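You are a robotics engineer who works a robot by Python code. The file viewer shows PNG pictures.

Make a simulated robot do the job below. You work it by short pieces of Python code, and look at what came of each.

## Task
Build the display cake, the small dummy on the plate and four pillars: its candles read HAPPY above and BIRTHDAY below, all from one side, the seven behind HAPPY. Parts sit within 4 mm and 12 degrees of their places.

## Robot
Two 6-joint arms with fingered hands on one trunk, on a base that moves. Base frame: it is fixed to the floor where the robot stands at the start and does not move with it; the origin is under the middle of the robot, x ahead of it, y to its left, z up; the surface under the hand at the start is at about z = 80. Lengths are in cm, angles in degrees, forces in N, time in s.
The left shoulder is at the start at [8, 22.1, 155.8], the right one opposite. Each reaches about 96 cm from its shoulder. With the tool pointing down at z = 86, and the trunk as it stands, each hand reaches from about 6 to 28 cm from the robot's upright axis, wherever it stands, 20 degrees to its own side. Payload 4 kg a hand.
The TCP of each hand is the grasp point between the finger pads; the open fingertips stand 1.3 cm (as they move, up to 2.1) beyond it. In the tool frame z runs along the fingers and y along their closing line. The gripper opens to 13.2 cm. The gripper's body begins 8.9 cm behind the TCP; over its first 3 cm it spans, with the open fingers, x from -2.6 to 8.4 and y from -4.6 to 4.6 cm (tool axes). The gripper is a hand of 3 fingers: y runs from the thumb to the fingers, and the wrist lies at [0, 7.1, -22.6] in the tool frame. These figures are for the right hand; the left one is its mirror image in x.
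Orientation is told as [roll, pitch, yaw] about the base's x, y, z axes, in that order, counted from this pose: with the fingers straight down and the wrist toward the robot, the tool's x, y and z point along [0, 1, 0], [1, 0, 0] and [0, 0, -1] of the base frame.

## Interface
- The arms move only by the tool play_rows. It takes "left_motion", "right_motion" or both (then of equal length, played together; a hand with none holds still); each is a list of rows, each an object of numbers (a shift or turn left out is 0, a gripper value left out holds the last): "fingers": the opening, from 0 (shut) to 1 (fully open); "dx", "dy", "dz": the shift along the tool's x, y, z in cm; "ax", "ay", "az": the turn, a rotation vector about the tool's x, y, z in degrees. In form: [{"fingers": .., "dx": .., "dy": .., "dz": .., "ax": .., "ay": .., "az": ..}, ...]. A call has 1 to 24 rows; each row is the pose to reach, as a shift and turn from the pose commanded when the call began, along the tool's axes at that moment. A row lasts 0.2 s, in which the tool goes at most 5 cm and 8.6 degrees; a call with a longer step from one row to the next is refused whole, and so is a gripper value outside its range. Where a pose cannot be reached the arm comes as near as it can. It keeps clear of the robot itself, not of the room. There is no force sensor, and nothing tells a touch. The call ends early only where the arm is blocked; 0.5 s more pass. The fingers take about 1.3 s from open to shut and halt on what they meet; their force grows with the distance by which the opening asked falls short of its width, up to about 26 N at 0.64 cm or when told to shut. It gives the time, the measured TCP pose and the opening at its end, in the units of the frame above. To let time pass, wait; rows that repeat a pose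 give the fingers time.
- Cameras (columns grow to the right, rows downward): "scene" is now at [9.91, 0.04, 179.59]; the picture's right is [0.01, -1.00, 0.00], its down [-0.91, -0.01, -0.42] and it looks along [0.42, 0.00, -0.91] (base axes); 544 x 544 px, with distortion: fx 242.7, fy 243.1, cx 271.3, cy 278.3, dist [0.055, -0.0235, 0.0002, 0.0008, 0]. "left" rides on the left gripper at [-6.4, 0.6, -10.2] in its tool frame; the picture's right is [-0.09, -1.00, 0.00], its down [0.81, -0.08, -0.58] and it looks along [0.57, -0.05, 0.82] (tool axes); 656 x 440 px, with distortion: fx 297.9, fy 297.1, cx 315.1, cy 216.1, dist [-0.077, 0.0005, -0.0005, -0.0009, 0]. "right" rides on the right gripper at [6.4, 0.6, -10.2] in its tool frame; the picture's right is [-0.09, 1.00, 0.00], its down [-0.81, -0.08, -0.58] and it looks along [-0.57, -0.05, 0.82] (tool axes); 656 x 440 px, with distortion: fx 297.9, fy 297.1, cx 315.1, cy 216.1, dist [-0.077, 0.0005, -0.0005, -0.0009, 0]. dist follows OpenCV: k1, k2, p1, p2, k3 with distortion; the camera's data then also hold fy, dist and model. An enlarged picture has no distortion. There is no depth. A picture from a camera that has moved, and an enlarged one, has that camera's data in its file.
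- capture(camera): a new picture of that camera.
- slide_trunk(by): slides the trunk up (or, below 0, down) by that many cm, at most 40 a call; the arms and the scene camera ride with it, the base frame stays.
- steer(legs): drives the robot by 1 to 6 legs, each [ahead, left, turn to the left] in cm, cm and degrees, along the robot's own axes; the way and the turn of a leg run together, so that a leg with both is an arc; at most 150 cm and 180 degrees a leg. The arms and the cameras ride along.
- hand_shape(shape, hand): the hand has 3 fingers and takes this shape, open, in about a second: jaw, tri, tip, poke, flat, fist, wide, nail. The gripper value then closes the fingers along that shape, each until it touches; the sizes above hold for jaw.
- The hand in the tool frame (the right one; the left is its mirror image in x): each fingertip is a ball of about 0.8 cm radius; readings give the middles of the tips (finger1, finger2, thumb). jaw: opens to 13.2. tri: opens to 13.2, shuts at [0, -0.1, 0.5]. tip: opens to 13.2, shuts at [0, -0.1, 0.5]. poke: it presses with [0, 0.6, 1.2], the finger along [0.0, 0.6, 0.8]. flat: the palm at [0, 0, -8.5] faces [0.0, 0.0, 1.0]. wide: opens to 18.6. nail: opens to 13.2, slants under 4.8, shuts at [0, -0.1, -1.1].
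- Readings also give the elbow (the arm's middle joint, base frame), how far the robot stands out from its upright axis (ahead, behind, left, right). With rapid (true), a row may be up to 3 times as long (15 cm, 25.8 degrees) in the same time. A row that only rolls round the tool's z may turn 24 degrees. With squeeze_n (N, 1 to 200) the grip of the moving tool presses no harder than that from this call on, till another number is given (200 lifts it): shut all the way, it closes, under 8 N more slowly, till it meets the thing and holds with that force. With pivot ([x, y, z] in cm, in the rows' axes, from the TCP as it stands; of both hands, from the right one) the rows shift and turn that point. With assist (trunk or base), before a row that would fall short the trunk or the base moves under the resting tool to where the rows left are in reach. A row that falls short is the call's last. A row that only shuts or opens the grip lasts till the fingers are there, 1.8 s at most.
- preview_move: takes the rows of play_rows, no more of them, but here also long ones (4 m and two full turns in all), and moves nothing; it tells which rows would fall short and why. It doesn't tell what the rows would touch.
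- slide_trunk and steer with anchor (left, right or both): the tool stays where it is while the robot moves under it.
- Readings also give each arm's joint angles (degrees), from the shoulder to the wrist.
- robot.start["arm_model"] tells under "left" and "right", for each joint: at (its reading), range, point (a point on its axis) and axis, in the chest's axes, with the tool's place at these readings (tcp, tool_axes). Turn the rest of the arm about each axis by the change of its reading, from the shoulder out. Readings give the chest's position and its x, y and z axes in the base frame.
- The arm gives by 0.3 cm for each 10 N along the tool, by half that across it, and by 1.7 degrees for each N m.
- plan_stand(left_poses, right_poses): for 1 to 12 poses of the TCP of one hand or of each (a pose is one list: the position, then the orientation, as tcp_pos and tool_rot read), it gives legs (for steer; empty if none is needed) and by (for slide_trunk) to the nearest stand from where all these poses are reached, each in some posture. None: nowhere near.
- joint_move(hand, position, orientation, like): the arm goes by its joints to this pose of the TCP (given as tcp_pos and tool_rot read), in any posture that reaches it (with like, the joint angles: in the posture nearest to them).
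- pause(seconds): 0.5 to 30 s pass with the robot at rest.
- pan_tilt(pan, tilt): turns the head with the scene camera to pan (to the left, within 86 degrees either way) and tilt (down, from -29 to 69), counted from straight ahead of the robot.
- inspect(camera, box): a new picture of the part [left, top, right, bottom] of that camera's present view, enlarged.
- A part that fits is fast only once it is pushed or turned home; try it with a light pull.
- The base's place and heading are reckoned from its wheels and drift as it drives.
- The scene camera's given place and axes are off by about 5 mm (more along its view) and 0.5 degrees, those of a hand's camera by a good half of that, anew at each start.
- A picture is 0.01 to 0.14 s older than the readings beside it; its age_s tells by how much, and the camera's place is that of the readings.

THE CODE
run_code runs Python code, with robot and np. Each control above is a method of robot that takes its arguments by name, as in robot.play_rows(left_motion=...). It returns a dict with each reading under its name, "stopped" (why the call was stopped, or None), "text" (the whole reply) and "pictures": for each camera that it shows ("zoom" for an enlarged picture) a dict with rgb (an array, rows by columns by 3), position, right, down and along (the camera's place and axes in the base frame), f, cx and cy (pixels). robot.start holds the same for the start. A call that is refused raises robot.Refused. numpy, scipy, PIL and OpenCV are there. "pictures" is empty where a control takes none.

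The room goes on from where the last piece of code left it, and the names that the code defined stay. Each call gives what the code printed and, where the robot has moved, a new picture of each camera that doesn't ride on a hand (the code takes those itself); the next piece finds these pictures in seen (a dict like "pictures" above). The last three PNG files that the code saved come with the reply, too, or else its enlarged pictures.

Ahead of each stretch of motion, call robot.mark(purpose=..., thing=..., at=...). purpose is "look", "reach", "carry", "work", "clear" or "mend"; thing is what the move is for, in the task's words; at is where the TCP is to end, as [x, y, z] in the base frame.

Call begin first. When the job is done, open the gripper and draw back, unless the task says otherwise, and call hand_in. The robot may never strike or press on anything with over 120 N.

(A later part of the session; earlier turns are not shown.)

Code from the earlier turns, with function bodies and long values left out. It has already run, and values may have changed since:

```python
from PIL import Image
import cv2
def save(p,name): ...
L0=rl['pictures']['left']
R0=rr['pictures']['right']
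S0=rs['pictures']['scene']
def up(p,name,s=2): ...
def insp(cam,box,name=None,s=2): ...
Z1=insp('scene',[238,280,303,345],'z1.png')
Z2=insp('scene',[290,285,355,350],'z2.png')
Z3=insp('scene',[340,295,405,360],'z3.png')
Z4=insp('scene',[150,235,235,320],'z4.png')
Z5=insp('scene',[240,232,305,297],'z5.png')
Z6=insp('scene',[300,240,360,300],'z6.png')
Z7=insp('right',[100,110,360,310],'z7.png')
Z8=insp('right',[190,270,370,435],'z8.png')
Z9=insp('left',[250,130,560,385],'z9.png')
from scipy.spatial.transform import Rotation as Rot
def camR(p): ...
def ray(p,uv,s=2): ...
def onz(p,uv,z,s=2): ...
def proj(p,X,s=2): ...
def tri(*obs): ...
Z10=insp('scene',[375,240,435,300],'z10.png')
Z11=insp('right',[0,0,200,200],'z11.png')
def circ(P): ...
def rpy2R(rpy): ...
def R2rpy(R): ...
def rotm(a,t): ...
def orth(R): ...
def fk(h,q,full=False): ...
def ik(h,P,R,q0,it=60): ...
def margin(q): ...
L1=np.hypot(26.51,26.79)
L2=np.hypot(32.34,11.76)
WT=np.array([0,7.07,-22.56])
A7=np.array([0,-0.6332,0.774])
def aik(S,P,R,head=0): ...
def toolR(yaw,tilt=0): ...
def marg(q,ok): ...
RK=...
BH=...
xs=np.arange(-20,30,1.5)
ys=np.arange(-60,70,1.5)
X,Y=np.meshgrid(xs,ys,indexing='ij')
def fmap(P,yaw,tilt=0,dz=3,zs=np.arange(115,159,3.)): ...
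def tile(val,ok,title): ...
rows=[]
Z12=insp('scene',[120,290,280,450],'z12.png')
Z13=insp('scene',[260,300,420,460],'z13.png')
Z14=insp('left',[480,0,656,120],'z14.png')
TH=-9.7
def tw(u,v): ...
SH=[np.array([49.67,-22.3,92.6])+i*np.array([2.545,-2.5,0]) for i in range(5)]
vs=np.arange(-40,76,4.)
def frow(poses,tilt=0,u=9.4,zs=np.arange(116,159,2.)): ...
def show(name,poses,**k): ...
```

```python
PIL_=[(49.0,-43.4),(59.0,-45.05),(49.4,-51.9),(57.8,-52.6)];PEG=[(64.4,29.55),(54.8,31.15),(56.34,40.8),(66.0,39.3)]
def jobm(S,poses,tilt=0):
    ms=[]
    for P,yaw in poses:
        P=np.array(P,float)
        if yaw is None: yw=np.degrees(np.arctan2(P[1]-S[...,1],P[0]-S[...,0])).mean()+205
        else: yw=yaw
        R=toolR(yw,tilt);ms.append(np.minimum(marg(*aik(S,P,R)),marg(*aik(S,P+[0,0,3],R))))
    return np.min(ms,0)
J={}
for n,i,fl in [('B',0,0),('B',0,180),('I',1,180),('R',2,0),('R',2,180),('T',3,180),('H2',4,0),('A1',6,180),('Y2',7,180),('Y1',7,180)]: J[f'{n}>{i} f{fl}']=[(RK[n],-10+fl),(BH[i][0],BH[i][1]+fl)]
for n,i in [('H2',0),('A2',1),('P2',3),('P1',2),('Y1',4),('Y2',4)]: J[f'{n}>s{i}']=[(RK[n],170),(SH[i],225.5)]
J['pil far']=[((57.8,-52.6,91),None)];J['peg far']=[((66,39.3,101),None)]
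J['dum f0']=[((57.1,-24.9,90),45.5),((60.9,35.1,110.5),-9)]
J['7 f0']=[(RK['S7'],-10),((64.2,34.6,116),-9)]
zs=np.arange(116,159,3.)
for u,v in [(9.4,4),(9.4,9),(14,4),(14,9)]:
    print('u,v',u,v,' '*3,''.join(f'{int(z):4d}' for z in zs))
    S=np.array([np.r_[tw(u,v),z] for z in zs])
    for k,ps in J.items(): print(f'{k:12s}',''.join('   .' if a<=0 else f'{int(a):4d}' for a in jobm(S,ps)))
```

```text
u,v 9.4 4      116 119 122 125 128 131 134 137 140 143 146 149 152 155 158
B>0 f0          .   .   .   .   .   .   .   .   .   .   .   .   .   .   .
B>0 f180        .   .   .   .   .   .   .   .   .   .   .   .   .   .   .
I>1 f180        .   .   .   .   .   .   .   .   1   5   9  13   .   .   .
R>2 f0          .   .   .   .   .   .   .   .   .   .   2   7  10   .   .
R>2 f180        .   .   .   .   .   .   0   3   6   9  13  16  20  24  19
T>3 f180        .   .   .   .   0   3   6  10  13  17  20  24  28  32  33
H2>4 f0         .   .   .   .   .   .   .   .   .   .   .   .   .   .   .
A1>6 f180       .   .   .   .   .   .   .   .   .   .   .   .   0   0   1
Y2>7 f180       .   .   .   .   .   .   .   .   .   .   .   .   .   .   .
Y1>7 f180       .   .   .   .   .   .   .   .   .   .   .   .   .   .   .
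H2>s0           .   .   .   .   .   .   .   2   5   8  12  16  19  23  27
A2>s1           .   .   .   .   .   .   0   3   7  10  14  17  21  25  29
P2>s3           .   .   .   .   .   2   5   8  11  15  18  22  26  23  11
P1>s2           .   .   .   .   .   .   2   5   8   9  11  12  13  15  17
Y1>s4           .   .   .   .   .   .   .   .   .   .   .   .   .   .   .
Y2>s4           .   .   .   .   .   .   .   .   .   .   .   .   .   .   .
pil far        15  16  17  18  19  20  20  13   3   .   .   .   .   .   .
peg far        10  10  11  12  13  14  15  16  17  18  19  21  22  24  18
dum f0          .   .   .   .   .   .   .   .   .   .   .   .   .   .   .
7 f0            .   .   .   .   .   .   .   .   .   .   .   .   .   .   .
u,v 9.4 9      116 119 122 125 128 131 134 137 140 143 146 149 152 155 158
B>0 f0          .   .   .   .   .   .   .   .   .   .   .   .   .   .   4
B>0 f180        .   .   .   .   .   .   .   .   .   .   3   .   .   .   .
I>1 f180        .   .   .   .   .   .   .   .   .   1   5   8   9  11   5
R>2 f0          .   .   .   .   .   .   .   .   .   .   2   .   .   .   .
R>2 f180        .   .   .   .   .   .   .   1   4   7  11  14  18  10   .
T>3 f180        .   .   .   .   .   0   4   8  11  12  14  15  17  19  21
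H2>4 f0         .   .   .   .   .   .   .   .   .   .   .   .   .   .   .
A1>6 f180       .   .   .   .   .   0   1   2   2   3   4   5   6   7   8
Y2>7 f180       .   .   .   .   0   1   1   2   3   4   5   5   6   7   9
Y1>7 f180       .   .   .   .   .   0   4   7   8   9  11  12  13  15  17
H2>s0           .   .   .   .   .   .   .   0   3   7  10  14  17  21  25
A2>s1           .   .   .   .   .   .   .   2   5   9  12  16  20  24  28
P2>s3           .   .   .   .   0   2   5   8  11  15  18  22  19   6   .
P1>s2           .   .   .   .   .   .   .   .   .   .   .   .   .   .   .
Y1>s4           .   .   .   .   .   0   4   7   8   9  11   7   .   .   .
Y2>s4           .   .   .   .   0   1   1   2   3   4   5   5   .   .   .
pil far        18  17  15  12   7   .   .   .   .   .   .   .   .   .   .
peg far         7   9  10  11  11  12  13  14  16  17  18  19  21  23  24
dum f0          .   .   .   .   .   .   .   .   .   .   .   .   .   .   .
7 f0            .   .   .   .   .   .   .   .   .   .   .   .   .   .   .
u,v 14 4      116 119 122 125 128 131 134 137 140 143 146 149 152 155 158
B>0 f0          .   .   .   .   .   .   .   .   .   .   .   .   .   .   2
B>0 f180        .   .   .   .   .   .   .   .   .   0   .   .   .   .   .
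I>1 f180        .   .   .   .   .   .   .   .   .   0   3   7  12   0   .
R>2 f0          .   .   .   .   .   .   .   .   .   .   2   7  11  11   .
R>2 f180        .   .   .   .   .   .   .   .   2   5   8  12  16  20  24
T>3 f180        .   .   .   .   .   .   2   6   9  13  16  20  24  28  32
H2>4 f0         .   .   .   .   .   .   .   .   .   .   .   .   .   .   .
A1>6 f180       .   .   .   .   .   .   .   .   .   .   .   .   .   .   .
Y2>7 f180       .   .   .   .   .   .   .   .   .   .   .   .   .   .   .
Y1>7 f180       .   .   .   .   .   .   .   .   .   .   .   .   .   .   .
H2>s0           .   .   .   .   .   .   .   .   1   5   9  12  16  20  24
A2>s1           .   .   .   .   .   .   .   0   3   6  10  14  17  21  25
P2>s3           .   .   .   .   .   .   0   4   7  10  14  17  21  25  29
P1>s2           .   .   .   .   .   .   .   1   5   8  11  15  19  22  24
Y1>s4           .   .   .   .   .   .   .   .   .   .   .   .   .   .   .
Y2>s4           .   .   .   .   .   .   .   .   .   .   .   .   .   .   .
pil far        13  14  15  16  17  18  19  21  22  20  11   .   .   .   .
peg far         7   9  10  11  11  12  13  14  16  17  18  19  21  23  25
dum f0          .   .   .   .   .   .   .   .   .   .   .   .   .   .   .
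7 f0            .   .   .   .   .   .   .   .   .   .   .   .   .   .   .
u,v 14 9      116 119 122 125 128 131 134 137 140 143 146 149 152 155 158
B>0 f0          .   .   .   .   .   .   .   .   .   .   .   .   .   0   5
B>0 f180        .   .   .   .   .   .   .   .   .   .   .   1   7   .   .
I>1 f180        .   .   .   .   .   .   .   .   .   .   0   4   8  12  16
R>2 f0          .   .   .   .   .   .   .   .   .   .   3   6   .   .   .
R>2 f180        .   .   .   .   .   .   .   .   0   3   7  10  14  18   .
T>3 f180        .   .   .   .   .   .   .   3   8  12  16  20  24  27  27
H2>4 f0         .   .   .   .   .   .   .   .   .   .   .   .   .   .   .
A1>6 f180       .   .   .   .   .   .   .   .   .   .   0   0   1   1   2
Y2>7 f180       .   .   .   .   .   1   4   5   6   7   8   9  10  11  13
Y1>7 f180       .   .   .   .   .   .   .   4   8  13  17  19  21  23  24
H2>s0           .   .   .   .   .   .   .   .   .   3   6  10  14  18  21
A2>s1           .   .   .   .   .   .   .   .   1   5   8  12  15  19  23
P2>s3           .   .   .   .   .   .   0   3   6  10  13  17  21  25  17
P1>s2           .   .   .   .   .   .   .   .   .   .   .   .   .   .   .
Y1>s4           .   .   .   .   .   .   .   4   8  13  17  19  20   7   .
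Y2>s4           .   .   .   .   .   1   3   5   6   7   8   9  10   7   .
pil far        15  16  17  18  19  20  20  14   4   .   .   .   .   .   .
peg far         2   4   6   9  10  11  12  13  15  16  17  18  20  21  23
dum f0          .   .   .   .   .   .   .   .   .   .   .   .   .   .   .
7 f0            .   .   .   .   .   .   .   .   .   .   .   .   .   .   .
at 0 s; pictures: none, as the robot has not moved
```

```python
J={}
for n,i,fl in [('B',0,0),('B',0,180),('D',5,180),('A1',6,180),('A2',6,180),('Y1',7,180),('Y2',7,180)]: J[f'{n}>{i} f{fl}']=[(RK[n],-10+fl),(BH[i][0],BH[i][1]+fl)]
zs=np.arange(131,159,2.);S=np.array([[7.9,22.1,z] for z in zs])
print(' '*14,''.join(f'{int(z):4d}' for z in zs))
for k,ps in J.items():
    for p in ps: print(f'{k:14s}',''.join(f'{int(a):4d}' for a in jobm(S,[p])))
def relrow(P0,R0,P,R,g=None):
    d=R0.T@(np.array(P)-P0);a=Rot.from_matrix(R0.T@R).as_rotvec(degrees=True)
    r=dict(dx=float(d[0]),dy=float(d[1]),dz=float(d[2]),ax=float(a[0]),ay=float(a[1]),az=float(a[2]))
    if g is not None: r['fingers']=float(g)
    return r
st=robot.start
P0=np.array(st['left_tcp_pos']);Rl=rpy2R(st['left_tool_rot'])
rows=[relrow(P0,Rl,[60,23,110],toolR(-60)),relrow(P0,Rl,[45,10,105],toolR(-140)),relrow(P0,Rl,[33.6,-15,95],toolR(-190)),relrow(P0,Rl,[30.5,-33.7,97],toolR(-190)),relrow(P0,Rl,[30.5,-33.7,91],toolR(-190))]
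r=robot.preview_move(left_motion=rows);print(r['text']);print(r.keys())
```

```text
131 133 135 137 139 141 143 145 147 149 151 153 155 157
B>0 f0          -21 -19 -17 -14 -12  -9  -6  -3   0   2   6  10 -99 -99
B>0 f0            0   2   4   6   9  11  13  15  18  20  23  25  28  31
B>0 f180         18  21  23  26  29  31  34  37  40  42  45  44  38  33
B>0 f180        -14 -12 -10  -8  -6  -4  -2   0   1   4   6   9  12  15
D>5 f180         23  25  27  30  33  35  34  29  24  17   7 -99 -99 -99
D>5 f180         -3  -2  -2  -1  -1  -1   0   0   0   0   0   0   1   1
A1>6 f180        19  22  25  27  30  33  36  39  41  44  47  50  47  43
A1>6 f180         7  10  13  16  20  22  23  25  26  27  29  30  32  33
A2>6 f180        22  25  28  30  33  36  38  41  44  44  40  35  29  22
A2>6 f180         7  10  13  16  20  22  23  25  26  27  29  30  32  33
Y1>7 f180        17  19  21  23  26  28  30  32  33  35  36  38  40  39
Y1>7 f180         1   3   6   9  11  14  17  19  22  25  27  30  33  36
Y2>7 f180        16  17  18  19  20  21  23  24  25  26  28  29  31  33
Y2>7 f180         1   3   6   9  11  14  17  19  22  25  27  30  33  36
left hand would fall short: row 1, 2, 3, 4, 5 (row 1: joint 5 at its end (1 is at the shoulder); short by 11.7 cm and 57.0 degrees; another posture of the arm reaches the last pose; with assist the robot looks for a place from which the rows are in reach)
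left fingertips at the last pose, as now bent (base frame): [[23.3, -31.2, 90.5], [22.8, -33.6, 90.5], [37.7, -35.0, 90.6]]
dict_keys(['stopped', 'text', 'left hand would fall short', 'left fingertips at the last pose, as now bent (base frame)', 'pictures'])
at 0 s; pictures: scene
```

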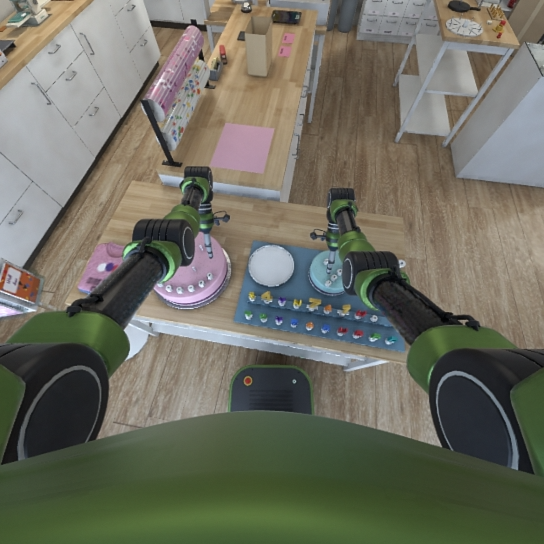

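```python
from scipy.interpolate import BSpline
ST=dict(robot.start); LOG=[]
def upd(r):
    for k,v in r.items():
        if k not in('pictures','text'): ST[k]=v
    return r
def pose(h): return np.array(ST[h+'_tcp_pos'],float),rpy2R(ST[h+'_tool_rot'])
def shoulder(h):
    C=np.array(ST['chest axes'],float).T
    return np.array(ST['chest position'])+C@np.array([7.41,22.08 if h=='left' else -22.08,0.04]),np.degrees(np.arctan2(C[1,0],C[0,0]))
BT=np.array([[1,0,0],A7,np.cross([1,0,0],A7)]).T;BT=orth(BT)
def afk(S,q,head=0,full=False):
    th=np.radians(q[0]+head);e=lambda p:np.array([np.cos(p)*np.cos(th),np.cos(p)*np.sin(th),np.sin(p)])
    E=S+L1*e(np.radians(q[1]-84));W=E+L2*e(np.radians(q[1]+q[2]-96.12));f=e(np.radians(q[1]+q[2]-89.79))
    l=np.array([-np.sin(th),np.cos(th),0]);u=np.cross(f,l);q5,q6,q7=np.radians(q[3:])
    w=-np.cos(q5)*u-np.sin(q5)*l;a=np.cos(q6)*f-np.sin(q6)*w;n=np.cross(f,w);x=rotm(a,-q7)@n
    R=np.array([x,a,np.cross(x,a)]).T@BT.T
    return (W-R@WT,R,E,W) if full else (W-R@WT,R)
A7=BT[:,1].copy()
def qof(h,P,R,S=None):
    S0_,hd=shoulder(h);q,ok=aik(S0_ if S is None else S,np.array(P,float),R,hd)
    if not ok: print('OUT OF REACH',P)
    return q
def ang(Ra,Rb): return np.degrees(np.linalg.norm(Rot.from_matrix(Ra.T@Rb).as_rotvec()))
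def jpath(h,qs,n=160):
    qs=np.array(qs,float);k=min(3,len(qs)-1);t=np.r_[[0]*k,np.linspace(0,1,len(qs)-k+1),[1]*k]
    S,hd=shoulder(h);return [afk(S,q,hd) for q in BSpline(t,qs,k)(np.linspace(0,1,n))]
def cpath(poses,n=120):
    "smooth B-spline in Cartesian space through control poses"
    R0_=poses[0][1];c=np.array([np.r_[P,Rot.from_matrix(R@R0_.T).as_rotvec()] for P,R in poses]);k=min(3,len(c)-1)
    t=np.r_[[0]*k,np.linspace(0,1,len(c)-k+1),[1]*k]
    return [(v[:3],Rot.from_rotvec(v[3:]).as_matrix()@R0_) for v in BSpline(t,c,k)(np.linspace(0,1,n))]
def resample(path,vmax=4.6,wmax=8.0,N=None,ramp=2.5):
    d=[0]+[max(np.linalg.norm(b[0]-a[0])/vmax,ang(a[1],b[1])/wmax) for a,b in zip(path[:-1],path[1:])];s=np.cumsum(d)+1e-9*np.arange(len(d))
    def prof(N): i=np.arange(N)+0.5;return np.minimum(1,np.minimum(i+0.5,N-i+0.3)/ramp)
    if N is None:
        N=1
        while prof(N).sum()<s[-1]: N+=1
    v=prof(N);ss=np.cumsum(v)/v.sum()*s[-1];out=[]
    for x in ss:
        j=int(np.clip(np.searchsorted(s,x),1,len(s)-1));f=np.clip((x-s[j-1])/(s[j]-s[j-1]),0,1);a,b=path[j-1],path[j]
        out.append((a[0]+f*(b[0]-a[0]),a[1]@Rot.from_rotvec(f*Rot.from_matrix(a[1].T@b[1]).as_rotvec()).as_matrix()))
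    return out
OBS={'big':(58.5,35.7,16,90.2),'small':(56.5,-25.1,9.3,90.1),'plate':(62,0.4,10.5,83)}
for i,p in enumerate(PIL_): OBS[f'pil{i}']=(*p,1.4,91.2)
for i,p in enumerate(PEG): OBS[f'peg{i}']=(*p,0.4,93)
for i,b in enumerate(BH): OBS[f'bh{i}']=(*b[0][:2],1.4,91.7)
for i,n in enumerate('T P1 Y1 E A1 B H1 D P2 R'.split()): OBS[n]=(*tw(35.7,15.65-6.24*i),1.5,87.6)
for i,n in enumerate('I N4 Y2 N S7 A2 N1 H2'.split()): OBS[n]=(*tw(42.9,15.65-6.24*i),*((2.3,92.2) if n in('N4','S7','N1') else (1.5,89.6)))
def spheres(h,P,R,gap,load=()):
    m=1 if h=='right' else -1;y=gap/2+0.8;k=max(3.6,y)
    L=[((1.2,y,1),.85),((-1.2,y,1),.85),((0,-y,1),.85),((1.2,k,-4.5),1.2),((-1.2,k,-4.5),1.2),((0,-k,-4.5),1.2),((0,0,-12),4.6),((6.8*m,.6,-10.8),2),((0,7.1,-22.6),6)]+list(load)
    return [(P+R@np.array(c),r) for c,r in L]
def clear(h,path,gap=4,load=(),skip=()):
    S,hd=shoulder(h);res=[]
    for i,(P,R) in enumerate(path):
        q,ok=aik(S,P,R,hd);_,_,E,W=afk(S,q,hd,True);sp=spheres(h,P,R,gap,load)+[(E+(W-E)*t,7-2*min(t*2,1)) for t in(0,.25,.5,.75)]
        best=(99,'',0)
        for j,(c,r) in enumerate(sp):
            for n,(x,y,rr,z) in list(OBS.items())+[('table',(400,-60,372,81))]:
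                if n in skip: continue
                dd=np.hypot(max(0,np.hypot(c[0]-x,c[1]-y)-rr),max(0,c[2]-z))-r
                if dd<best[0]: best=(round(float(dd),1),n,j)
        res.append((i,best,round(float(min(115+q[4],172-abs(q[5]),q[2]-13)),0)))
    return res
def summary(h,path,**k):
    c=clear(h,path,**k);print(h,len(path),'rows; clearance',[b[0] for i,b,m in c],'min',min(b for i,b,m in c),'joint margin',min(m for i,b,m in c))
def rows_of(h,path,g=None,base=None):
    P0,R0_=base if base is not None else pose(h)
    gs=g if isinstance(g,(list,np.ndarray)) else [g]*len(path)
    return [relrow(P0,R0_,P,R,gg) for (P,R),gg in zip(path,gs)]
for h in('left','right'):
    q=qof(h,*pose(h));print(q,ST[h+'_joint angles'],afk(*shoulder(h)[:1],q,shoulder(h)[1])[0])
# first reach: left over B, right parked to the right
ql=qof('left',*pose('left'));qr=qof('right',*pose('right'))
qB=qof('left',(32.5,-21.3,98),toolR(-10));print('qB',qB)
qP=qof('right',(38,-66,112),toolR(70));print('qP',qP)
```

```text
[   0.97   52.19   18.64   -0.57 -110.41   -1.01] [1.0, 49.0, 0.0, 25.6, -0.7, -114.5, -1.1] [63.96 23.16 98.59]
[   0.07   40.59   33.45    0.11 -113.54    0.  ] [0.0, 38.7, 0.0, 37.4, 0.0, -116.0, 0.0] [ 60.14 -22.01  94.32]
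qB [ -54.78   26.82   63.5    30.09 -117.17   52.35]
qP [-48.97  21.4   95.68  33.77 -94.72 128.73]
at 0 s; pictures: none, as the robot has not moved
```

```python
def rect(p,O,ex,ey,w,h,ppc):
    "picture of the plane through O; ex to the right, ey up"
    a=(np.arange(int(w*ppc))+0.5)/ppc-w/2;b=h/2-(np.arange(int(h*ppc))+0.5)/ppc;A,B=np.meshgrid(a,b)
    Xw=np.array(O)+A[...,None]*np.array(ex)+B[...,None]*np.array(ey)
    uv=proj(p,Xw.reshape(-1,3),1).reshape(A.shape+(2,)).astype(np.float32)
    return cv2.remap(np.ascontiguousarray(p['rgb']),uv[...,0],uv[...,1],cv2.INTER_CUBIC)
eu=np.r_[tw(1,0),0];ev=np.r_[tw(0,1),0];ez=np.array([0,0,1.])
def grid(im,ppc,step=1):
    im=im.copy();h,w=im.shape[:2]
    for k in np.arange(-20,21)*step:
        for (a,b) in (((int(w/2+k*ppc),0),(int(w/2+k*ppc),h)),((0,int(h/2+k*ppc)),(w,int(h/2+k*ppc)))):
            o=im.copy();cv2.line(o,a,b,(255,255,255) if k else (255,0,0),1);im=cv2.addWeighted(o,.45,im,.55,0)
    return im
T_=[]
for n,p,u,v,z in [('T',Z1,35.7,15.65,83),('P1',Z1,35.7,9.41,83),('Y1',Z1,35.7,3.17,83),('A1',Z2,35.7,-9.31,83),('B',Z2,35.7,-15.55,83),('H1',Z2,35.7,-21.8,83),('D',Z3,35.7,-28.03,83),('R',Z3,35.7,-40.5,83),('I',Z1,42.9,15.65,85),('Y2',Z1,42.9,3.17,85),('A2',Z2,42.9,-15.55,85),('H2',Z3,42.9,-28.03,85)]:
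    T_.append(grid(rect(p,np.r_[tw(u-0.6,v),z+2],-ev,ez,4,6,50),50))
T_.append(grid(rect(Z11,np.r_[tw(35.7+0.6,-15.55),85],-ev,ez,4,6,50),50));T_.append(grid(rect(Z11,np.r_[tw(42.9+0.6,-15.55),87],-ev,ez,4,6,50),50))
Image.fromarray(np.vstack([np.hstack(T_[:7]),np.hstack(T_[7:])])).save('f.png')
```

```text
at 0 s; pictures: f.png
```

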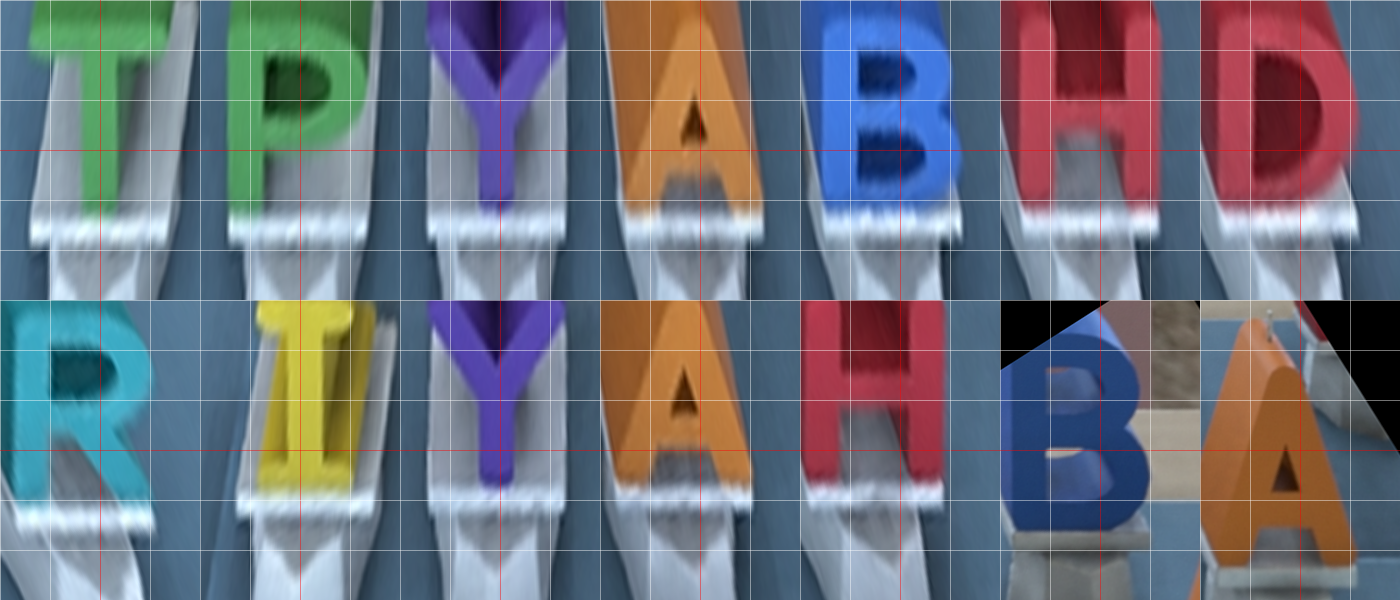

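```python
SC=lambda h:np.array([7.41,22.08 if h=='left' else -22.08,0.04])
def chest(): return np.array(ST['chest position'],float),orth(np.array(ST['chest axes'],float).T)
def qof(h,P,R,dz=0):
    c,C=chest();q,ok=aik(SC(h),C.T@(np.array(P,float)-c-[0,0,dz]),C.T@R,0)
    if not ok: print('OUT OF REACH',P)
    return q
def fko(h,q):
    c,C=chest();P,R,E,W=afk(SC(h),q,0,True);return c+C@P,C@R,c+C@E,c+C@W
def jpath(h,qs,n=160):
    qs=np.array(qs,float);k=min(3,len(qs)-1);t=np.r_[[0]*k,np.linspace(0,1,len(qs)-k+1),[1]*k]
    return [fko(h,q)[:2] for q in BSpline(t,qs,k)(np.linspace(0,1,n))]
def qc(h,P,R,m=4):
    q=qof(h,P,R);q[4]=max(q[4],-115+m);return q
for h in('left','right'): print(qof(h,*pose(h)))
pl=jpath('left',[qof('left',*pose('left')),qc('left',(62,22,106),rpy2R([0,-14,0])),qc('left',(48,-5,108),rpy2R([0,-20,-5])),qof('left',(32.4,-21.2,95.5),toolR(-10))])
pr=jpath('right',[qof('right',*pose('right')),qc('right',(59,-22,106),rpy2R([0,-14,5])),qc('right',(50,-50,114),toolR(50)),qof('right',(36,-66,114),toolR(70))])
a=resample(pl);b=resample(pr);N=max(len(a),len(b));a=resample(pl,N=N);b=resample(pr,N=N)
summary('left',a,gap=10);summary('right',b,gap=13)
gl=list(np.linspace(0.95,0.3,N))
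r=robot.preview_move(left_motion=rows_of('left',a,gl),right_motion=rows_of('right',b,gl));print(r['text'])
```

```text
[   0.97   52.4    18.63   -0.57 -110.41   -1.01]
[   0.07   40.81   33.45    0.11 -113.54    0.  ]
left 17 rows; clearance [6.4, 6.4, 7.4, 10.0, 13.3, 16.3, 14.4, 13.0, 12.3, 11.6, 7.9, 5.5, 4.5, 4.7, 3.9, 2.8, 2.9] min (2.8, 'S7', 0) joint margin 2.0
right 17 rows; clearance [2.6, 3.3, 4.9, 6.8, 9.0, 11.8, 12.1, 13.8, 15.3, 16.9, 18.4, 20.5, 20.4, 20.8, 21.8, 22.9, 23.6] min (2.6, 'small', 2) joint margin 2.0
every row is in reach
left fingertips at the last pose, as now bent (base frame): [[39.3, -23.6, 95.0], [39.7, -21.3, 95.0], [24.9, -19.9, 95.1]]
right fingertips at the last pose, as now bent (base frame): [[37.0, -58.7, 113.5], [39.3, -59.5, 113.5], [33.0, -73.1, 113.6]]
at 0 s; pictures: scene
```

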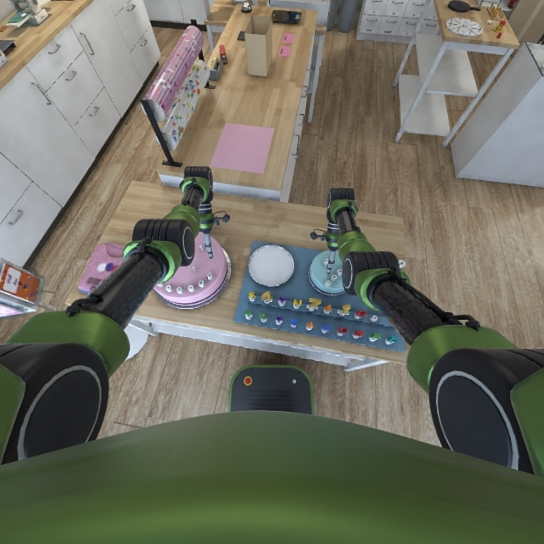

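```python
SAG=np.array([0.1,0,0.45])
def qof(h,P,R,dz=0):
    c,C=chest();q,ok=aik(SC(h),C.T@(np.array(P,float)+SAG-c-[0,0,dz]),C.T@R,0)
    if not ok: print('OUT OF REACH',P)
    return q
def fko(h,q):
    c,C=chest();P,R,E,W=afk(SC(h),q,0,True);return c+C@P-SAG,C@R,c+C@E,c+C@W
TIPS=[]
def status(r,hs=('left','right')):
    if r.get('stopped'): print('STOPPED',r['stopped'])
    for k in r:
        if 'short' in k or 'block' in k: print(k,r[k])
    for h in hs:
        print(h,ST[h+'_tcp_pos'],ST[h+'_tool_rot'],'gap',ST[h+'_finger_gap'],ST[h+'_fingertips'],ST[h+'_joint angles']);TIPS.append((h,ST[h+'_finger_gap'],ST[h+'_fingertips']))
    print('t',ST['t'],'chest',ST['chest position'],ST['robot x, y, heading'])
robot.mark(purpose='reach',thing='candle B',at=[32.4,-21.2,95.5])
r=upd(robot.play_rows(left_motion=rows_of('left',a,gl),right_motion=rows_of('right',b,gl)));status(r);print(r['text'],r['pictures'].keys())
```

```text
left [32.24, -20.97, 95.56] [0.2, -0.2, -10.1] gap 3.95 [[-1.17, 2.79, 0.48], [1.18, 2.79, 0.54], [0.02, -2.88, 0.39]] [-55.0, 26.3, 0.0, 60.5, 29.6, -114.2, 50.6]
right [35.76, -65.99, 114.07] [-0.1, -0.1, 69.9] gap 3.94 [[1.2, 2.63, 0.54], [-1.17, 2.74, 0.51], [-0.04, -2.91, 0.29]] [51.2, 20.2, 0.0, 101.7, -33.6, -97.1, -132.8]
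t 4.8 chest [0.29, -0.26, 155.79] [-0.07, -0.11, 0.2]
t: 4.8
left_tcp_pos: [32.24, -20.97, 95.56]
left_tool_rot: [0.2, -0.2, -10.1]
left_finger_gap: 3.95
left_shape: jaw
left_fingertips: [[-1.17, 2.79, 0.48], [1.18, 2.79, 0.54], [0.02, -2.88, 0.39]]
left_joint angles: [-55.0, 26.3, 0.0, 60.5, 29.6, -114.2, 50.6]
left_elbow: [19.67, 5.6, 124.02]
right_tcp_pos: [35.76, -65.99, 114.07]
right_tool_rot: [-0.1, -0.1, 69.9]
right_finger_gap: 3.94
right_shape: jaw
right_fingertips: [[1.2, 2.63, 0.54], [-1.17, 2.74, 0.51], [-0.04, -2.91, 0.29]]
right_joint angles: [51.2, 20.2, 0.0, 101.7, -33.6, -97.1, -132.8]
right_elbow: [18.39, -34.81, 122.24]
left joints allow a turn about the tool's z of: [0.0, -120.0]
right joints allow a turn about the tool's z of: [30.0, -40.0]
trunk travel left (down, up): [-81.1, 2.9]
robot x, y, heading: [-0.07, -0.11, 0.2]
stands out: [45.6, 29.0, 31.7, 72.8]
chest position: [0.29, -0.26, 155.79]
chest axes: [[1.0, 0.0, -0.0019], [0.0, 1.0, 0.0021], [0.0019, -0.0021, 1.0]]
head pan, tilt: [0.3, 64.9] dict_keys([])
at 5 s; pictures: scene
```

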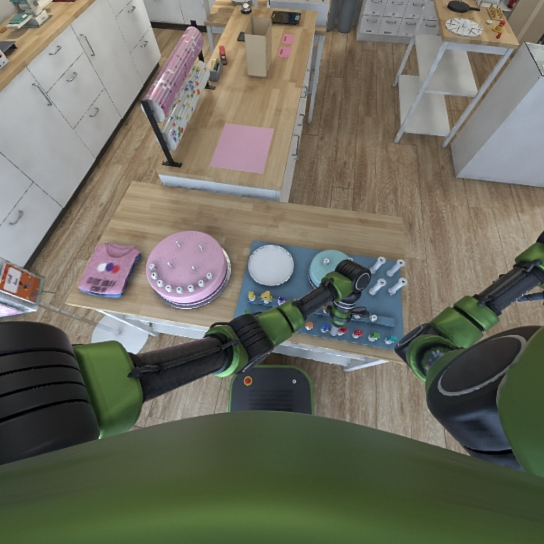

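```python
def cap(cam):
    r=robot.capture(camera=cam);p=r['pictures'][cam];p['cam']=cam;return p
def insp(cam,box,name=None,s=2):
    r=robot.inspect(camera=cam,box=[int(round(b)) for b in box]); p=r['pictures']['zoom'];p['cam']=cam
    if name: up(p,name,s)
    return p
for p in (Z1,Z2,Z3,Z4,Z5,Z6,Z10,S0): p['cam']='scene'
for p in (Z7,Z8,Z11,R0): p['cam']='right'
for p in (Z9,Z14,L0): p['cam']='left'
ZA=insp('scene',[140,228,225,313],'a.png')
ZB=insp('scene',[355,248,415,308])
L1_=cap('left');up(L1_,'l.png')
up(ZB,'b.png',1)
print(ZA['position'],ZA['along'],L1_['position'])
```

```text
[  9.57  -0.34 179.61] [ 0.42  0.   -0.91] [ 31.78 -27.54 105.54]
at 5 s; pictures: a.png, l.png, b.png
```

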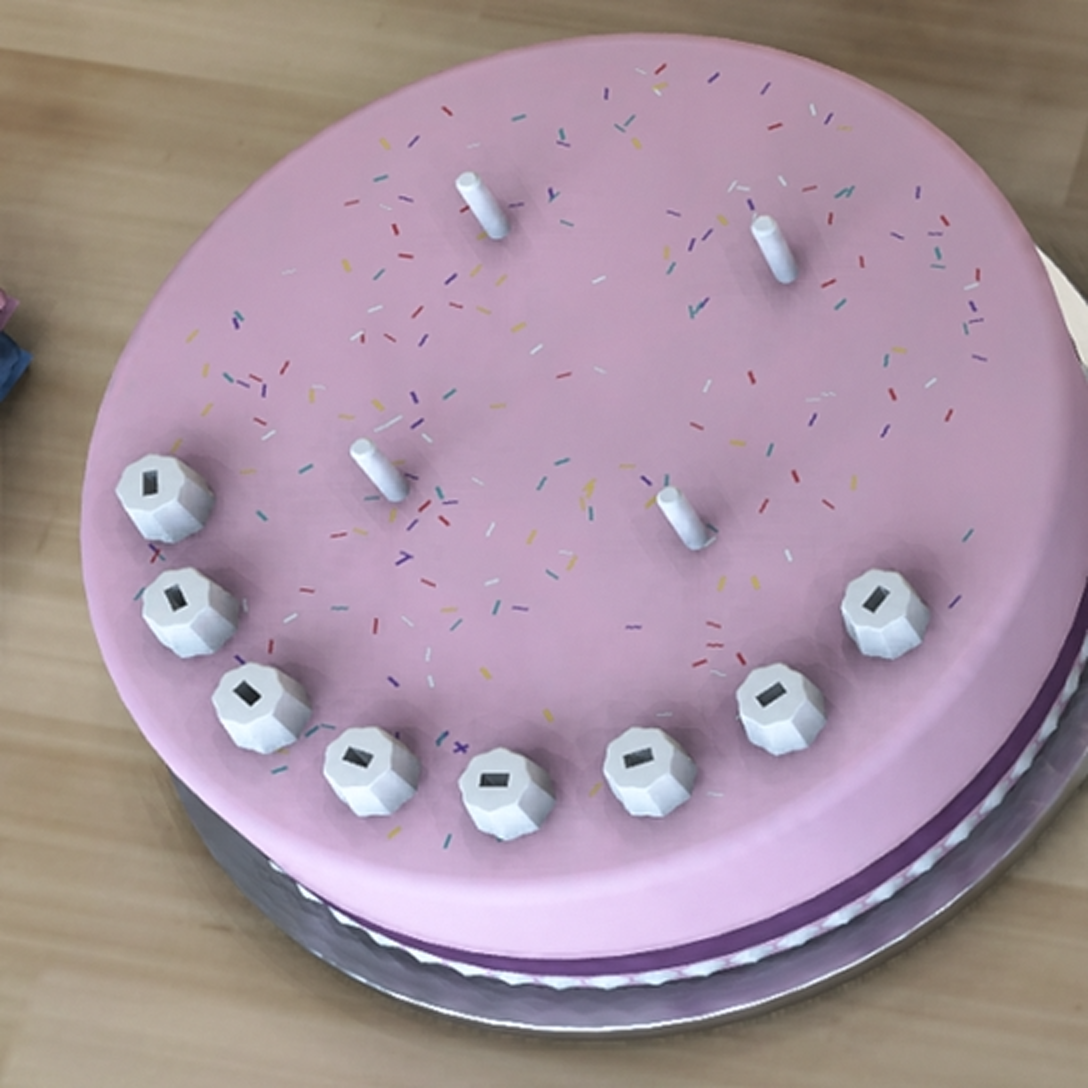

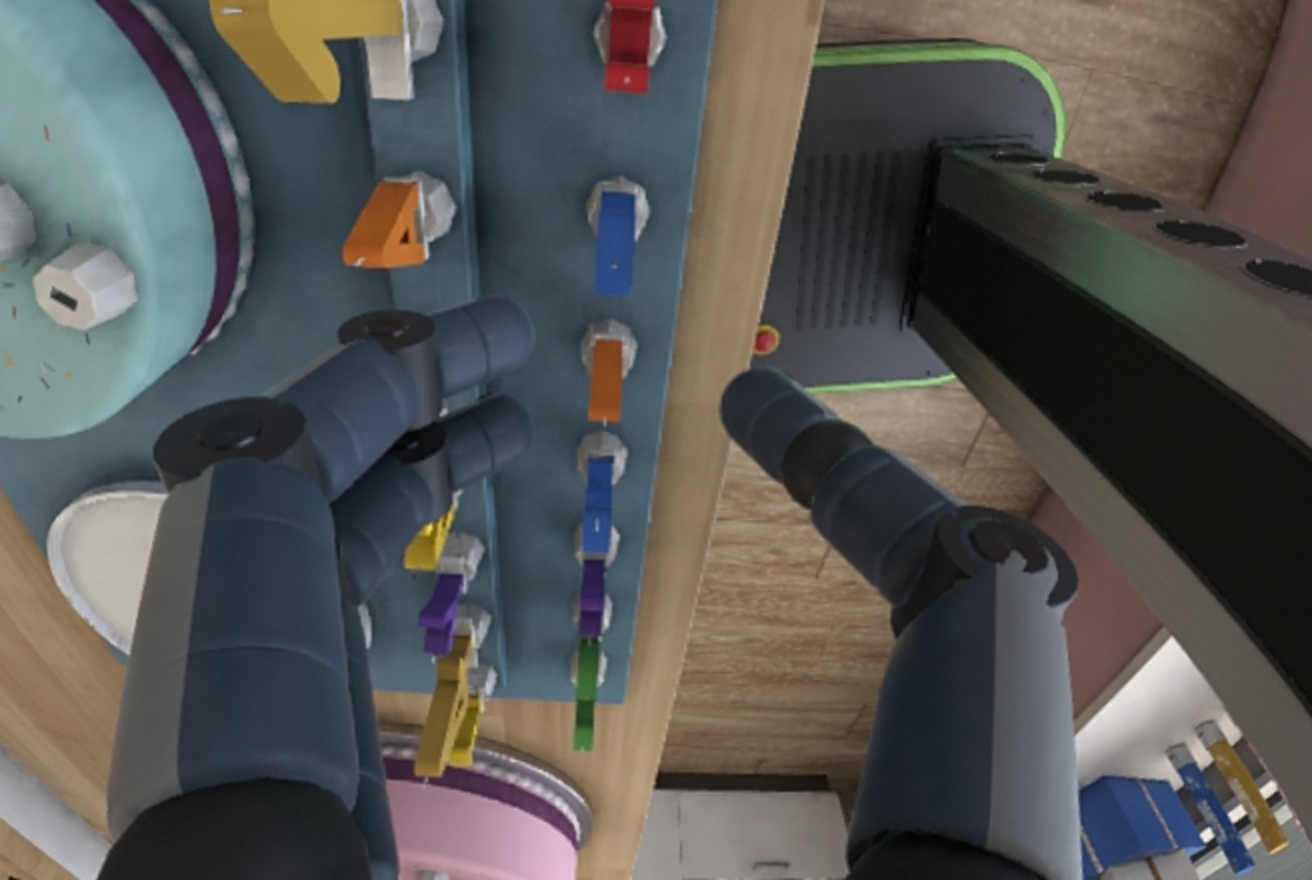

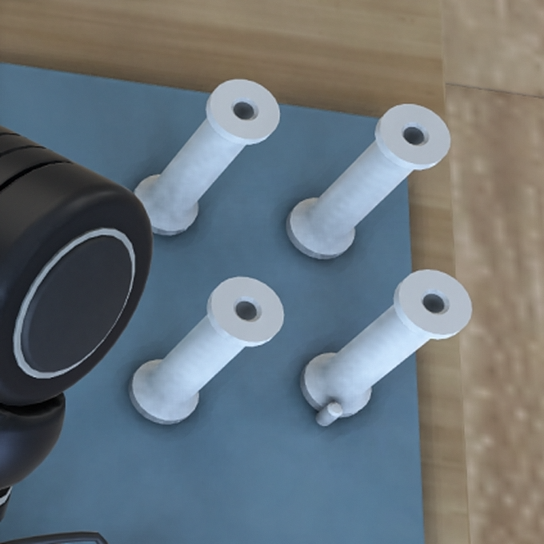

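```python
def toolcam(p,P,R):
    q=dict(p);q['position']=R.T@(p['position']-P)
    for k in('right','down','along'): q[k]=R.T@p[k]
    return q
def onplane(p,uv,O,n,s=2):
    o,d=ray(p,uv,s);n=np.array(n,float);return o+d*((np.array(O)-o)@n)/(d@n)
P,R=pose('left');tc=toolcam(L1_,P,R);print(tc['position'],tc['right'],tc['down'],tc['along'])
print('tips proj',proj(tc,np.array(ST['left_fingertips'])))
for n,u,x in [('dip',(390,328),-2.0),('dip out',(338,328),-2.0),('pip',(231,432),-2.15),('pip out',(154,460),-2.15),('prox out',(106,790),-1.2),('prox in',(358,780),-1.2),('th j',(1000,545),-1.0),('th j out',(1076,575),-1.0),('th prox out',(1076,740),0),('th prox in',(875,740),0),('th dip',(825,462),0)]:
    print(n,onplane(tc,u,(x,0,0),(1,0,0)))
im=rect(tc,(-1.2,0,-4),(0,-1,0),(0,0,-1),16,12,50);im2=rect(tc,(0,0,-4),(0,-1,0),(0,0,-1),16,12,50);im[:,400:]=im2[:,400:]
Image.fromarray(grid(im,50)).save('f.png')
LB=insp('left',[230,0,390,230],'l.png')
```

```text
[ -6.51   0.73 -10.  ] [-0.09 -1.   -0.  ] [ 0.81 -0.08 -0.57] [ 0.57 -0.05  0.82]
tips proj [[499.16 338.95]
 [503.02 435.13]
 [772.6  414.88]]
dip [-2.    4.3  -1.05]
dip out [-2.    5.11 -1.19]
pip [-2.15  5.11 -4.38]
pip out [-2.15  5.68 -5.01]
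prox out [-1.2   4.57 -8.11]
prox in [-1.2   2.52 -7.78]
th j [-1.   -5.09 -4.22]
th j out [-1.   -6.01 -4.74]
th prox out [ 0.   -5.44 -6.61]
th prox in [ 0.   -2.76 -6.58]
th dip [ 0.   -3.59 -1.16]
at 5 s; pictures: f.png, l.png
```

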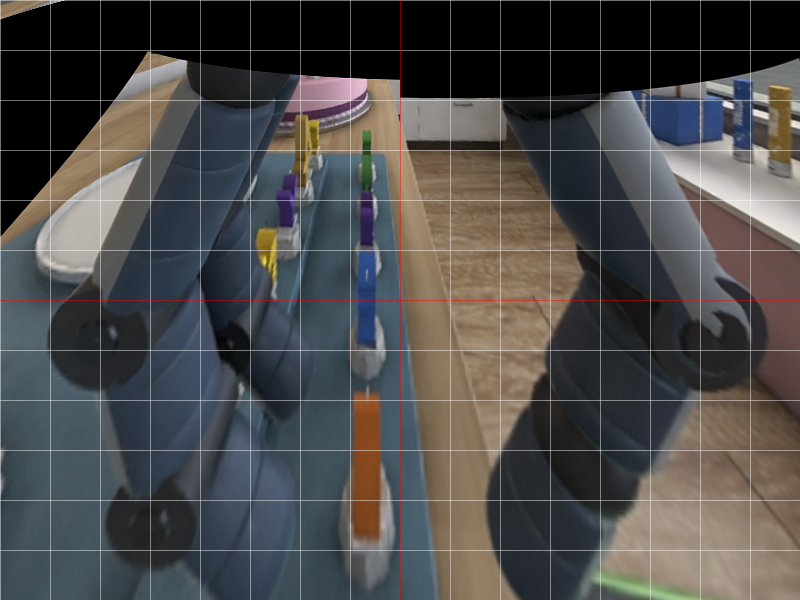

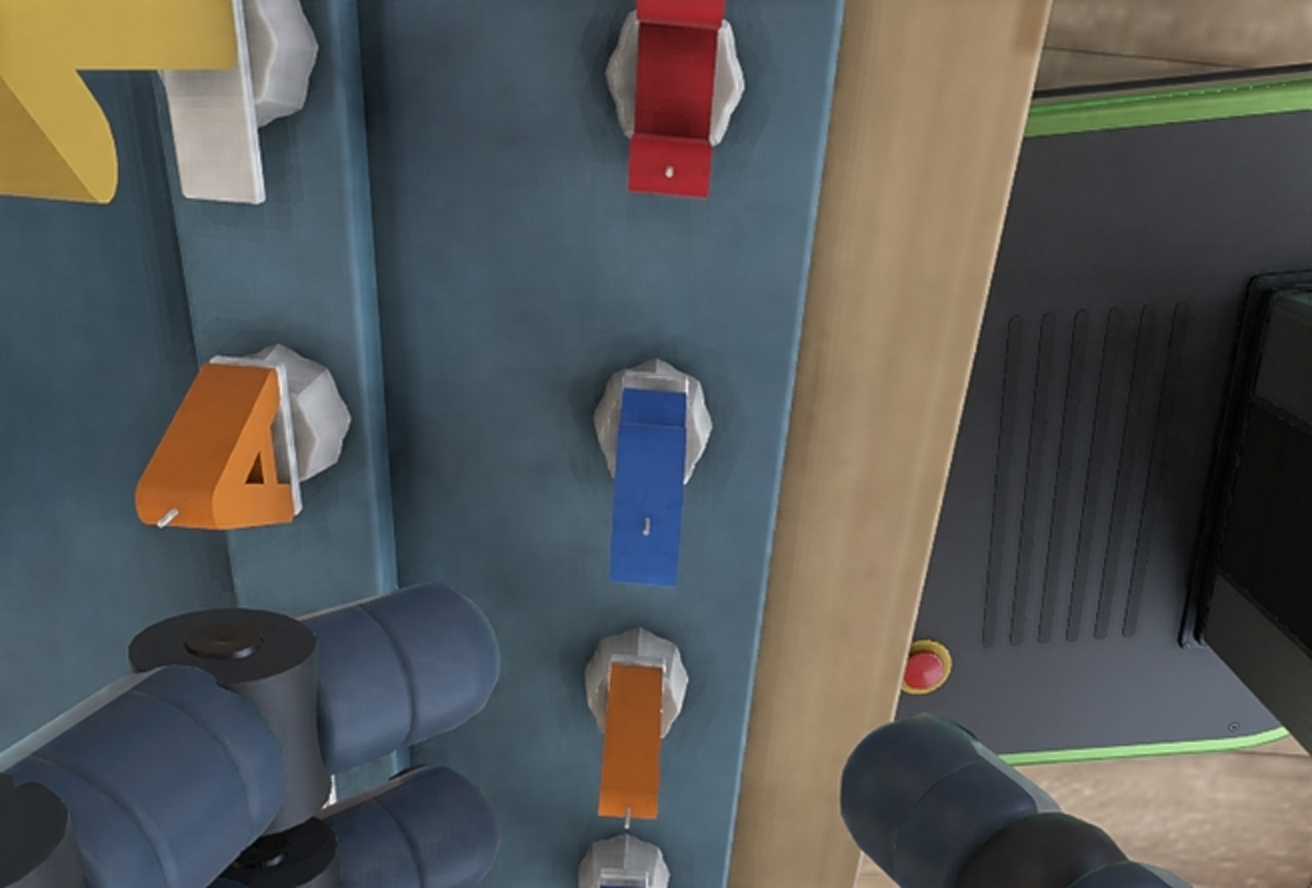

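```python
from scipy import ndimage as ndi
from scipy.spatial import cKDTree
CAL={c:np.zeros(6) for c in('scene','left','right')}; STAND={0:np.zeros(3)}; CUR=[0]
def corr(p,cal=None,stand=None,extra=None):
    "camera with mount correction (and stand correction into the map frame)"
    c=CAL[p['cam']] if cal is None else cal
    if extra is not None: c=c+extra
    Rc=camR(p);pos=np.array(p['position'])+Rc@c[:3];Rc=Rc@Rot.from_rotvec(np.radians(c[3:])).as_matrix()
    s=STAND[p.get('stand',0)] if stand is None else stand
    Rz=rotm([0,0,1],np.radians(s[2]));pv=np.array([50,0,0.]);pos=Rz@(pos-pv)+pv+[s[0],s[1],0];Rc=Rz@Rc
    q=dict(p);q.update(position=pos,right=Rc[:,0],down=Rc[:,1],along=Rc[:,2]);return q
EX=np.array([0,-1,0.]);EY=np.array([1,0,0.])
def sprinkles(p,C,rad,z,ppc=24):
    q=corr(p);w=2*rad;O=np.array([C[0],C[1],z]);im=rect(q,O,EX,EY,w,w,ppc)
    lab=cv2.cvtColor(im,cv2.COLOR_RGB2LAB);bg=cv2.medianBlur(lab,25).astype(float);d=np.linalg.norm((lab-bg)*[0.6,1,1],axis=2);d=ndi.gaussian_filter(d,0.8)
    lb,n=ndi.label(d>7);out=[]
    for i,sl in enumerate(ndi.find_objects(lb)):
        m=lb[sl]==i+1
        if not 20<m.sum()<130: continue
        yy,xx=np.nonzero(m);wt=d[sl][m]-6;yy=yy+sl[0].start;xx=xx+sl[1].start
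        cx=(xx*wt).sum()/wt.sum();cy=(yy*wt).sum()/wt.sum();e=np.sqrt(np.linalg.eigvalsh(np.cov(np.c_[xx,yy].T,aweights=wt)))/ppc
        if not(0.10<e[1]<0.2 and e[0]<0.085 and wt.max()>6): continue
        Xw=O+((cx+.5)/ppc-w/2)*EX+(w/2-(cy+.5)/ppc)*EY
        if np.linalg.norm(Xw-O)>rad: continue
        dd=(lab-bg)[sl][m].mean(0);out.append((Xw,proj(q,Xw),dd/np.linalg.norm(dd)))
    return out
LM={};OB=[]   # landmarks and observations (picture, name, uv at 2x, sigma in rad)
def addobs(p,name,uv,X=None,sig=None):
    if name not in LM: LM[name]=np.array(X,float)
    OB[:]=[o for o in OB if not(o[0] is p and o[1]==name)]
    OB.append((p,name,np.array(uv,float),sig or (0.0003 if p['cam']=='scene' else 0.0012)))
def addspr(p,tag,C,rad,z,new=False,tol=0.2):
    sp=sprinkles(p,C,rad,z);names=[n for n in LM if n.startswith(tag+'#')];k=0
    if names and sp:
        A=np.array([onz(corr(p),proj(corr(p),LM[n]),z)[:2] for n in names]);B=np.array([s[0][:2] for s in sp]);col=np.array([SCOL[n] for n in names])@np.array([s[2] for s in sp]).T
        D=B[None]-A[:,None];cand=D[(np.linalg.norm(D,axis=2)<1.5)&(col>0.7)]
        if len(cand):
            t=cand[np.argmax([(np.linalg.norm(cand-c,axis=1)<0.2).sum() for c in cand])];used=set()
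            for j,s in enumerate(sp):
                e=np.linalg.norm(D[:,j]-t,axis=1)+9*(col[:,j]<0.7);i=e.argmin()
                if e[i]<tol: addobs(p,names[i],s[1]);k+=1
            print(tag,len(sp),'found',k,'matched, shift',t)
    if new:
        for j,s in enumerate(sp): n=f'{tag}#{j}';addobs(p,n,s[1],s[0]);SCOL[n]=s[2]
        print(tag,len(sp),'new')
SCOL={}
def samp(p,X):
    uv=proj(p,X.reshape(-1,3),1);g=p.get('gray')
    if g is None: g=np.asarray(p['rgb'],float).mean(2)
    return ndi.map_coordinates(g,[uv[:,1],uv[:,0]],order=1).reshape(X.shape[:-1])
def slotfit(p,X,beta,search=0.7,size=(0.95,0.5)):
    q=corr(p);q['gray']=np.asarray(p['rgb'],float).mean(2);X=np.array(X,float)
    b=np.radians(beta);e2=np.array([np.cos(b),np.sin(b),0]);e1=np.array([np.sin(b),-np.cos(b),0])
    if search:
        ppc=30;im=rect(q,X,e1,e2,2*search+2,2*search+2,ppc).mean(2).astype(np.float32)
        f=lambda a,c:cv2.blur(im,(int(a*ppc)|1,int(c*ppc)|1));sc=(f(1.45,1.0)*1.45-f(*size)*.475)/.975-f(*size)
        sc[:ppc]=sc[-ppc:]=-999;sc[:,:ppc]=sc[:,-ppc:]=-999;i,j=np.unravel_index(sc.argmax(),sc.shape);n=im.shape[0]
        X=X+(j+.5-n/2)/ppc*e1+(n/2-i-.5)/ppc*e2
    t=np.arange(-0.16,0.161,0.01)
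    for it in range(3):
        res=[]
        for nrm,tan,h,l in((e1,e2,size[0]/2,0.13),(-e1,e2,size[0]/2,.13),(e2,e1,size[1]/2,.3),(-e2,e1,size[1]/2,.3)):
            pr=samp(q,X+nrm*(h+t)[:,None,None]+tan*np.linspace(-l,l,9)[None,:,None]).mean(1)
            g=np.gradient(ndi.gaussian_filter1d(pr,1.5));k=g.argmax();w=np.clip(g-0.5*g[k],0,None)*(abs(np.arange(len(g))-k)<8);res.append(h+(t*w).sum()/max(w.sum(),1e-6))
        X=X+e1*(res[0]-res[1])/2+e2*(res[2]-res[3])/2
    return X,proj(q,X),(round(res[0]+res[1],2),round(res[2]+res[3],2))
addspr(ZA,'big',(58.5,35.7),14.5,90.1,new=True)
for p in(Z4,L0,Z9): addspr(p,'big',(58.5,35.7),14.5,90.1,tol=0.3)
addspr(R0,'small',(56.5,-25.1),8,88.5,new=True)
for p in(Z6,Z7,L1_): addspr(p,'small',(56.5,-25.1),8,88.5)
BETA={f'bh{i}':BH[i][1] for i in range(8)};BETA.update({f'sh{i}':45.5 for i in range(6)})
for p,idx in((ZA,range(8)),(Z4,range(3,8)),(Z9,(0,1,2,6,7))):
    for i in idx:
        X,uv,sz=slotfit(p,np.r_[BH[i][0][:2],91.65],BH[i][1],0.9);print(p['cam'],i,X,uv,sz);addobs(p,f'bh{i}',uv,X)
SH6=[np.r_[s[:2],90] for s in SH]+[np.array([59.44,-22.47,90])]
for p,idx in((Z7,range(6)),(Z6,range(3)),(L1_,(0,))):
    for i in idx:
        X,uv,sz=slotfit(p,SH6[i],45.5,0.9);print(p['cam'],i,X,uv,sz);addobs(p,f'sh{i}',uv,X)
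```

```text
big 141 new
big 71 found 57 matched, shift [0.02 0.02]
big 90 found 33 matched, shift [-0.46 -0.4 ]
big 150 found 57 matched, shift [-0.37 -0.76]
small 42 new
small 25 found 15 matched, shift [ 0.16 -0.57]
small 50 found 25 matched, shift [ 0.01 -0.08]
small 8 found 4 matched, shift [-0.79 -0.7 ]
scene 0 [56.04 48.76 91.65] [149.79 482.44] (np.float64(0.86), np.float64(0.45))
scene 1 [51.98 47.1  91.65] [175.16 597.23] (np.float64(0.85), np.float64(0.45))
scene 2 [48.71 44.2  91.65] [246.88 693.09] (np.float64(0.85), np.float64(0.44))
scene 3 [46.59 40.38 91.65] [357.58 756.83] (np.float64(0.85), np.float64(0.45))
scene 4 [45.86 36.08 91.65] [493.95 779.57] (np.float64(0.85), np.float64(0.43))
scene 5 [46.61 31.8  91.65] [637.94 757.48] (np.float64(0.85), np.float64(0.45))
scene 6 [48.75 28.   91.65] [770.78 694.18] (np.float64(0.85), np.float64(0.45))
scene 7 [52.04 25.13 91.65] [875.76 598.61] (np.float64(0.85), np.float64(0.45))
scene 3 [46.61 40.39 91.65] [234.61 669.92] (np.float64(0.85), np.float64(0.44))
scene 4 [45.88 36.09 91.65] [371.31 692.64] (np.float64(0.85), np.float64(0.46))
scene 5 [46.63 31.81 91.65] [515.38 670.72] (np.float64(0.85), np.float64(0.45))
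scene 6 [48.76 28.02 91.65] [648.18 607.56] (np.float64(0.84), np.float64(0.45))
scene 7 [52.06 25.16 91.65] [753.21 511.84] (np.float64(0.85), np.float64(0.45))
left 0 [55.67 47.91 91.65] [511.45 769.46] (np.float64(0.81), np.float64(0.43))
left 1 [51.76 46.26 91.65] [637.15 748.98] (np.float64(0.82), np.float64(0.43))
left 2 [48.61 43.41 91.65] [759.1  705.43] (np.float64(0.82), np.float64(0.41))
left 6 [48.78 27.61 91.65] [1002.73  302.35] (np.float64(0.82), np.float64(0.44))
left 7 [51.96 24.83 91.65] [920.71 179.91] (np.float64(0.82), np.float64(0.43))
right 0 [ 49.66 -22.33  90.  ] [245.56 321.85] (np.float64(0.82), np.float64(0.42))
right 1 [ 52.2  -24.82  90.  ] [500.15 463.79] (np.float64(0.82), np.float64(0.42))
right 2 [ 54.74 -27.31  90.  ] [720.1  586.34] (np.float64(0.82), np.float64(0.42))
right 3 [ 57.29 -29.8   90.  ] [912.21 693.38] (np.float64(0.82), np.float64(0.42))
right 4 [ 59.83 -32.29  90.  ] [1080.99  787.49] (np.float64(0.81), np.float64(0.42))
right 5 [ 59.44 -22.48  90.  ] [995.04 269.97] (np.float64(0.83), np.float64(0.43))
scene 0 [ 49.77 -22.82  90.  ] [523.65 770.38] (np.float64(0.86), np.float64(0.46))
scene 1 [ 52.36 -25.38  90.  ] [626.63 665.37] (np.float64(0.86), np.float64(0.45))
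scene 2 [ 54.95 -27.93  90.  ] [727.5 562.6] (np.float64(0.86), np.float64(0.45))
left 0 [ 49.18 -22.83  90.  ] [ 63.28 298.65] (np.float64(0.81), np.float64(0.4))
at 5 s; pictures: none, as the robot has not moved
```

```python
for p in(Z1,Z2,Z3,Z4,Z5,Z6,Z10,S0,Z7,Z8,Z11,R0,Z9,Z14,L0): p['view']=(p['cam'],0)
for p in(ZA,ZB,L1_,LB): p['view']=(p['cam'],1)
def crops(items,half=40,sc=3,name='c.png',per=5):
    T=[]
    for p,uv in items:
        M=np.array([[sc*2,0,half*sc+sc*(0.5-uv[0])],[0,sc*2,half*sc+sc*(0.5-uv[1])]],float)
        im=cv2.warpAffine(np.ascontiguousarray(p['rgb']),M,(2*half*sc,2*half*sc),flags=cv2.INTER_CUBIC);c=half*sc
        for d in((1,0),(-1,0),(0,1),(0,-1)): cv2.line(im,(c+d[0]*6,c+d[1]*6),(c+d[0]*15,c+d[1]*15),(0,255,0),1)
        im[0]=0;im[:,0]=0;T.append(im)
    while len(T)%per: T.append(T[0]*0)
    Image.fromarray(np.vstack([np.hstack(T[i:i+per]) for i in range(0,len(T),per)])).save(name)
it=[(LB,(183,197)),(LB,(258,201)),(LB,(160,522)),(LB,(647,530)),(LB,(669,173)),(LB,(627,828)),(Z2,(797,414)),(Z2,(795,458)),(Z2,(675,350)),(Z2,(629,684)),(Z2,(865,723)),(Z2,(360,638)),
(Z11,(328,210)),(Z11,(470,513)),(Z11,(390,511)),(Z11,(232,204)),(Z11,(312,843)),(Z8,(868,762)),(Z2,(283,328)),(Z2,(468,358)),(Z2,(463,403)),(Z2,(279,373)),(Z10,(489,419)),(ZB,(826,270))]
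crops(it,half=25,sc=4,per=6)
```

```text
at 5 s; pictures: c.png
```

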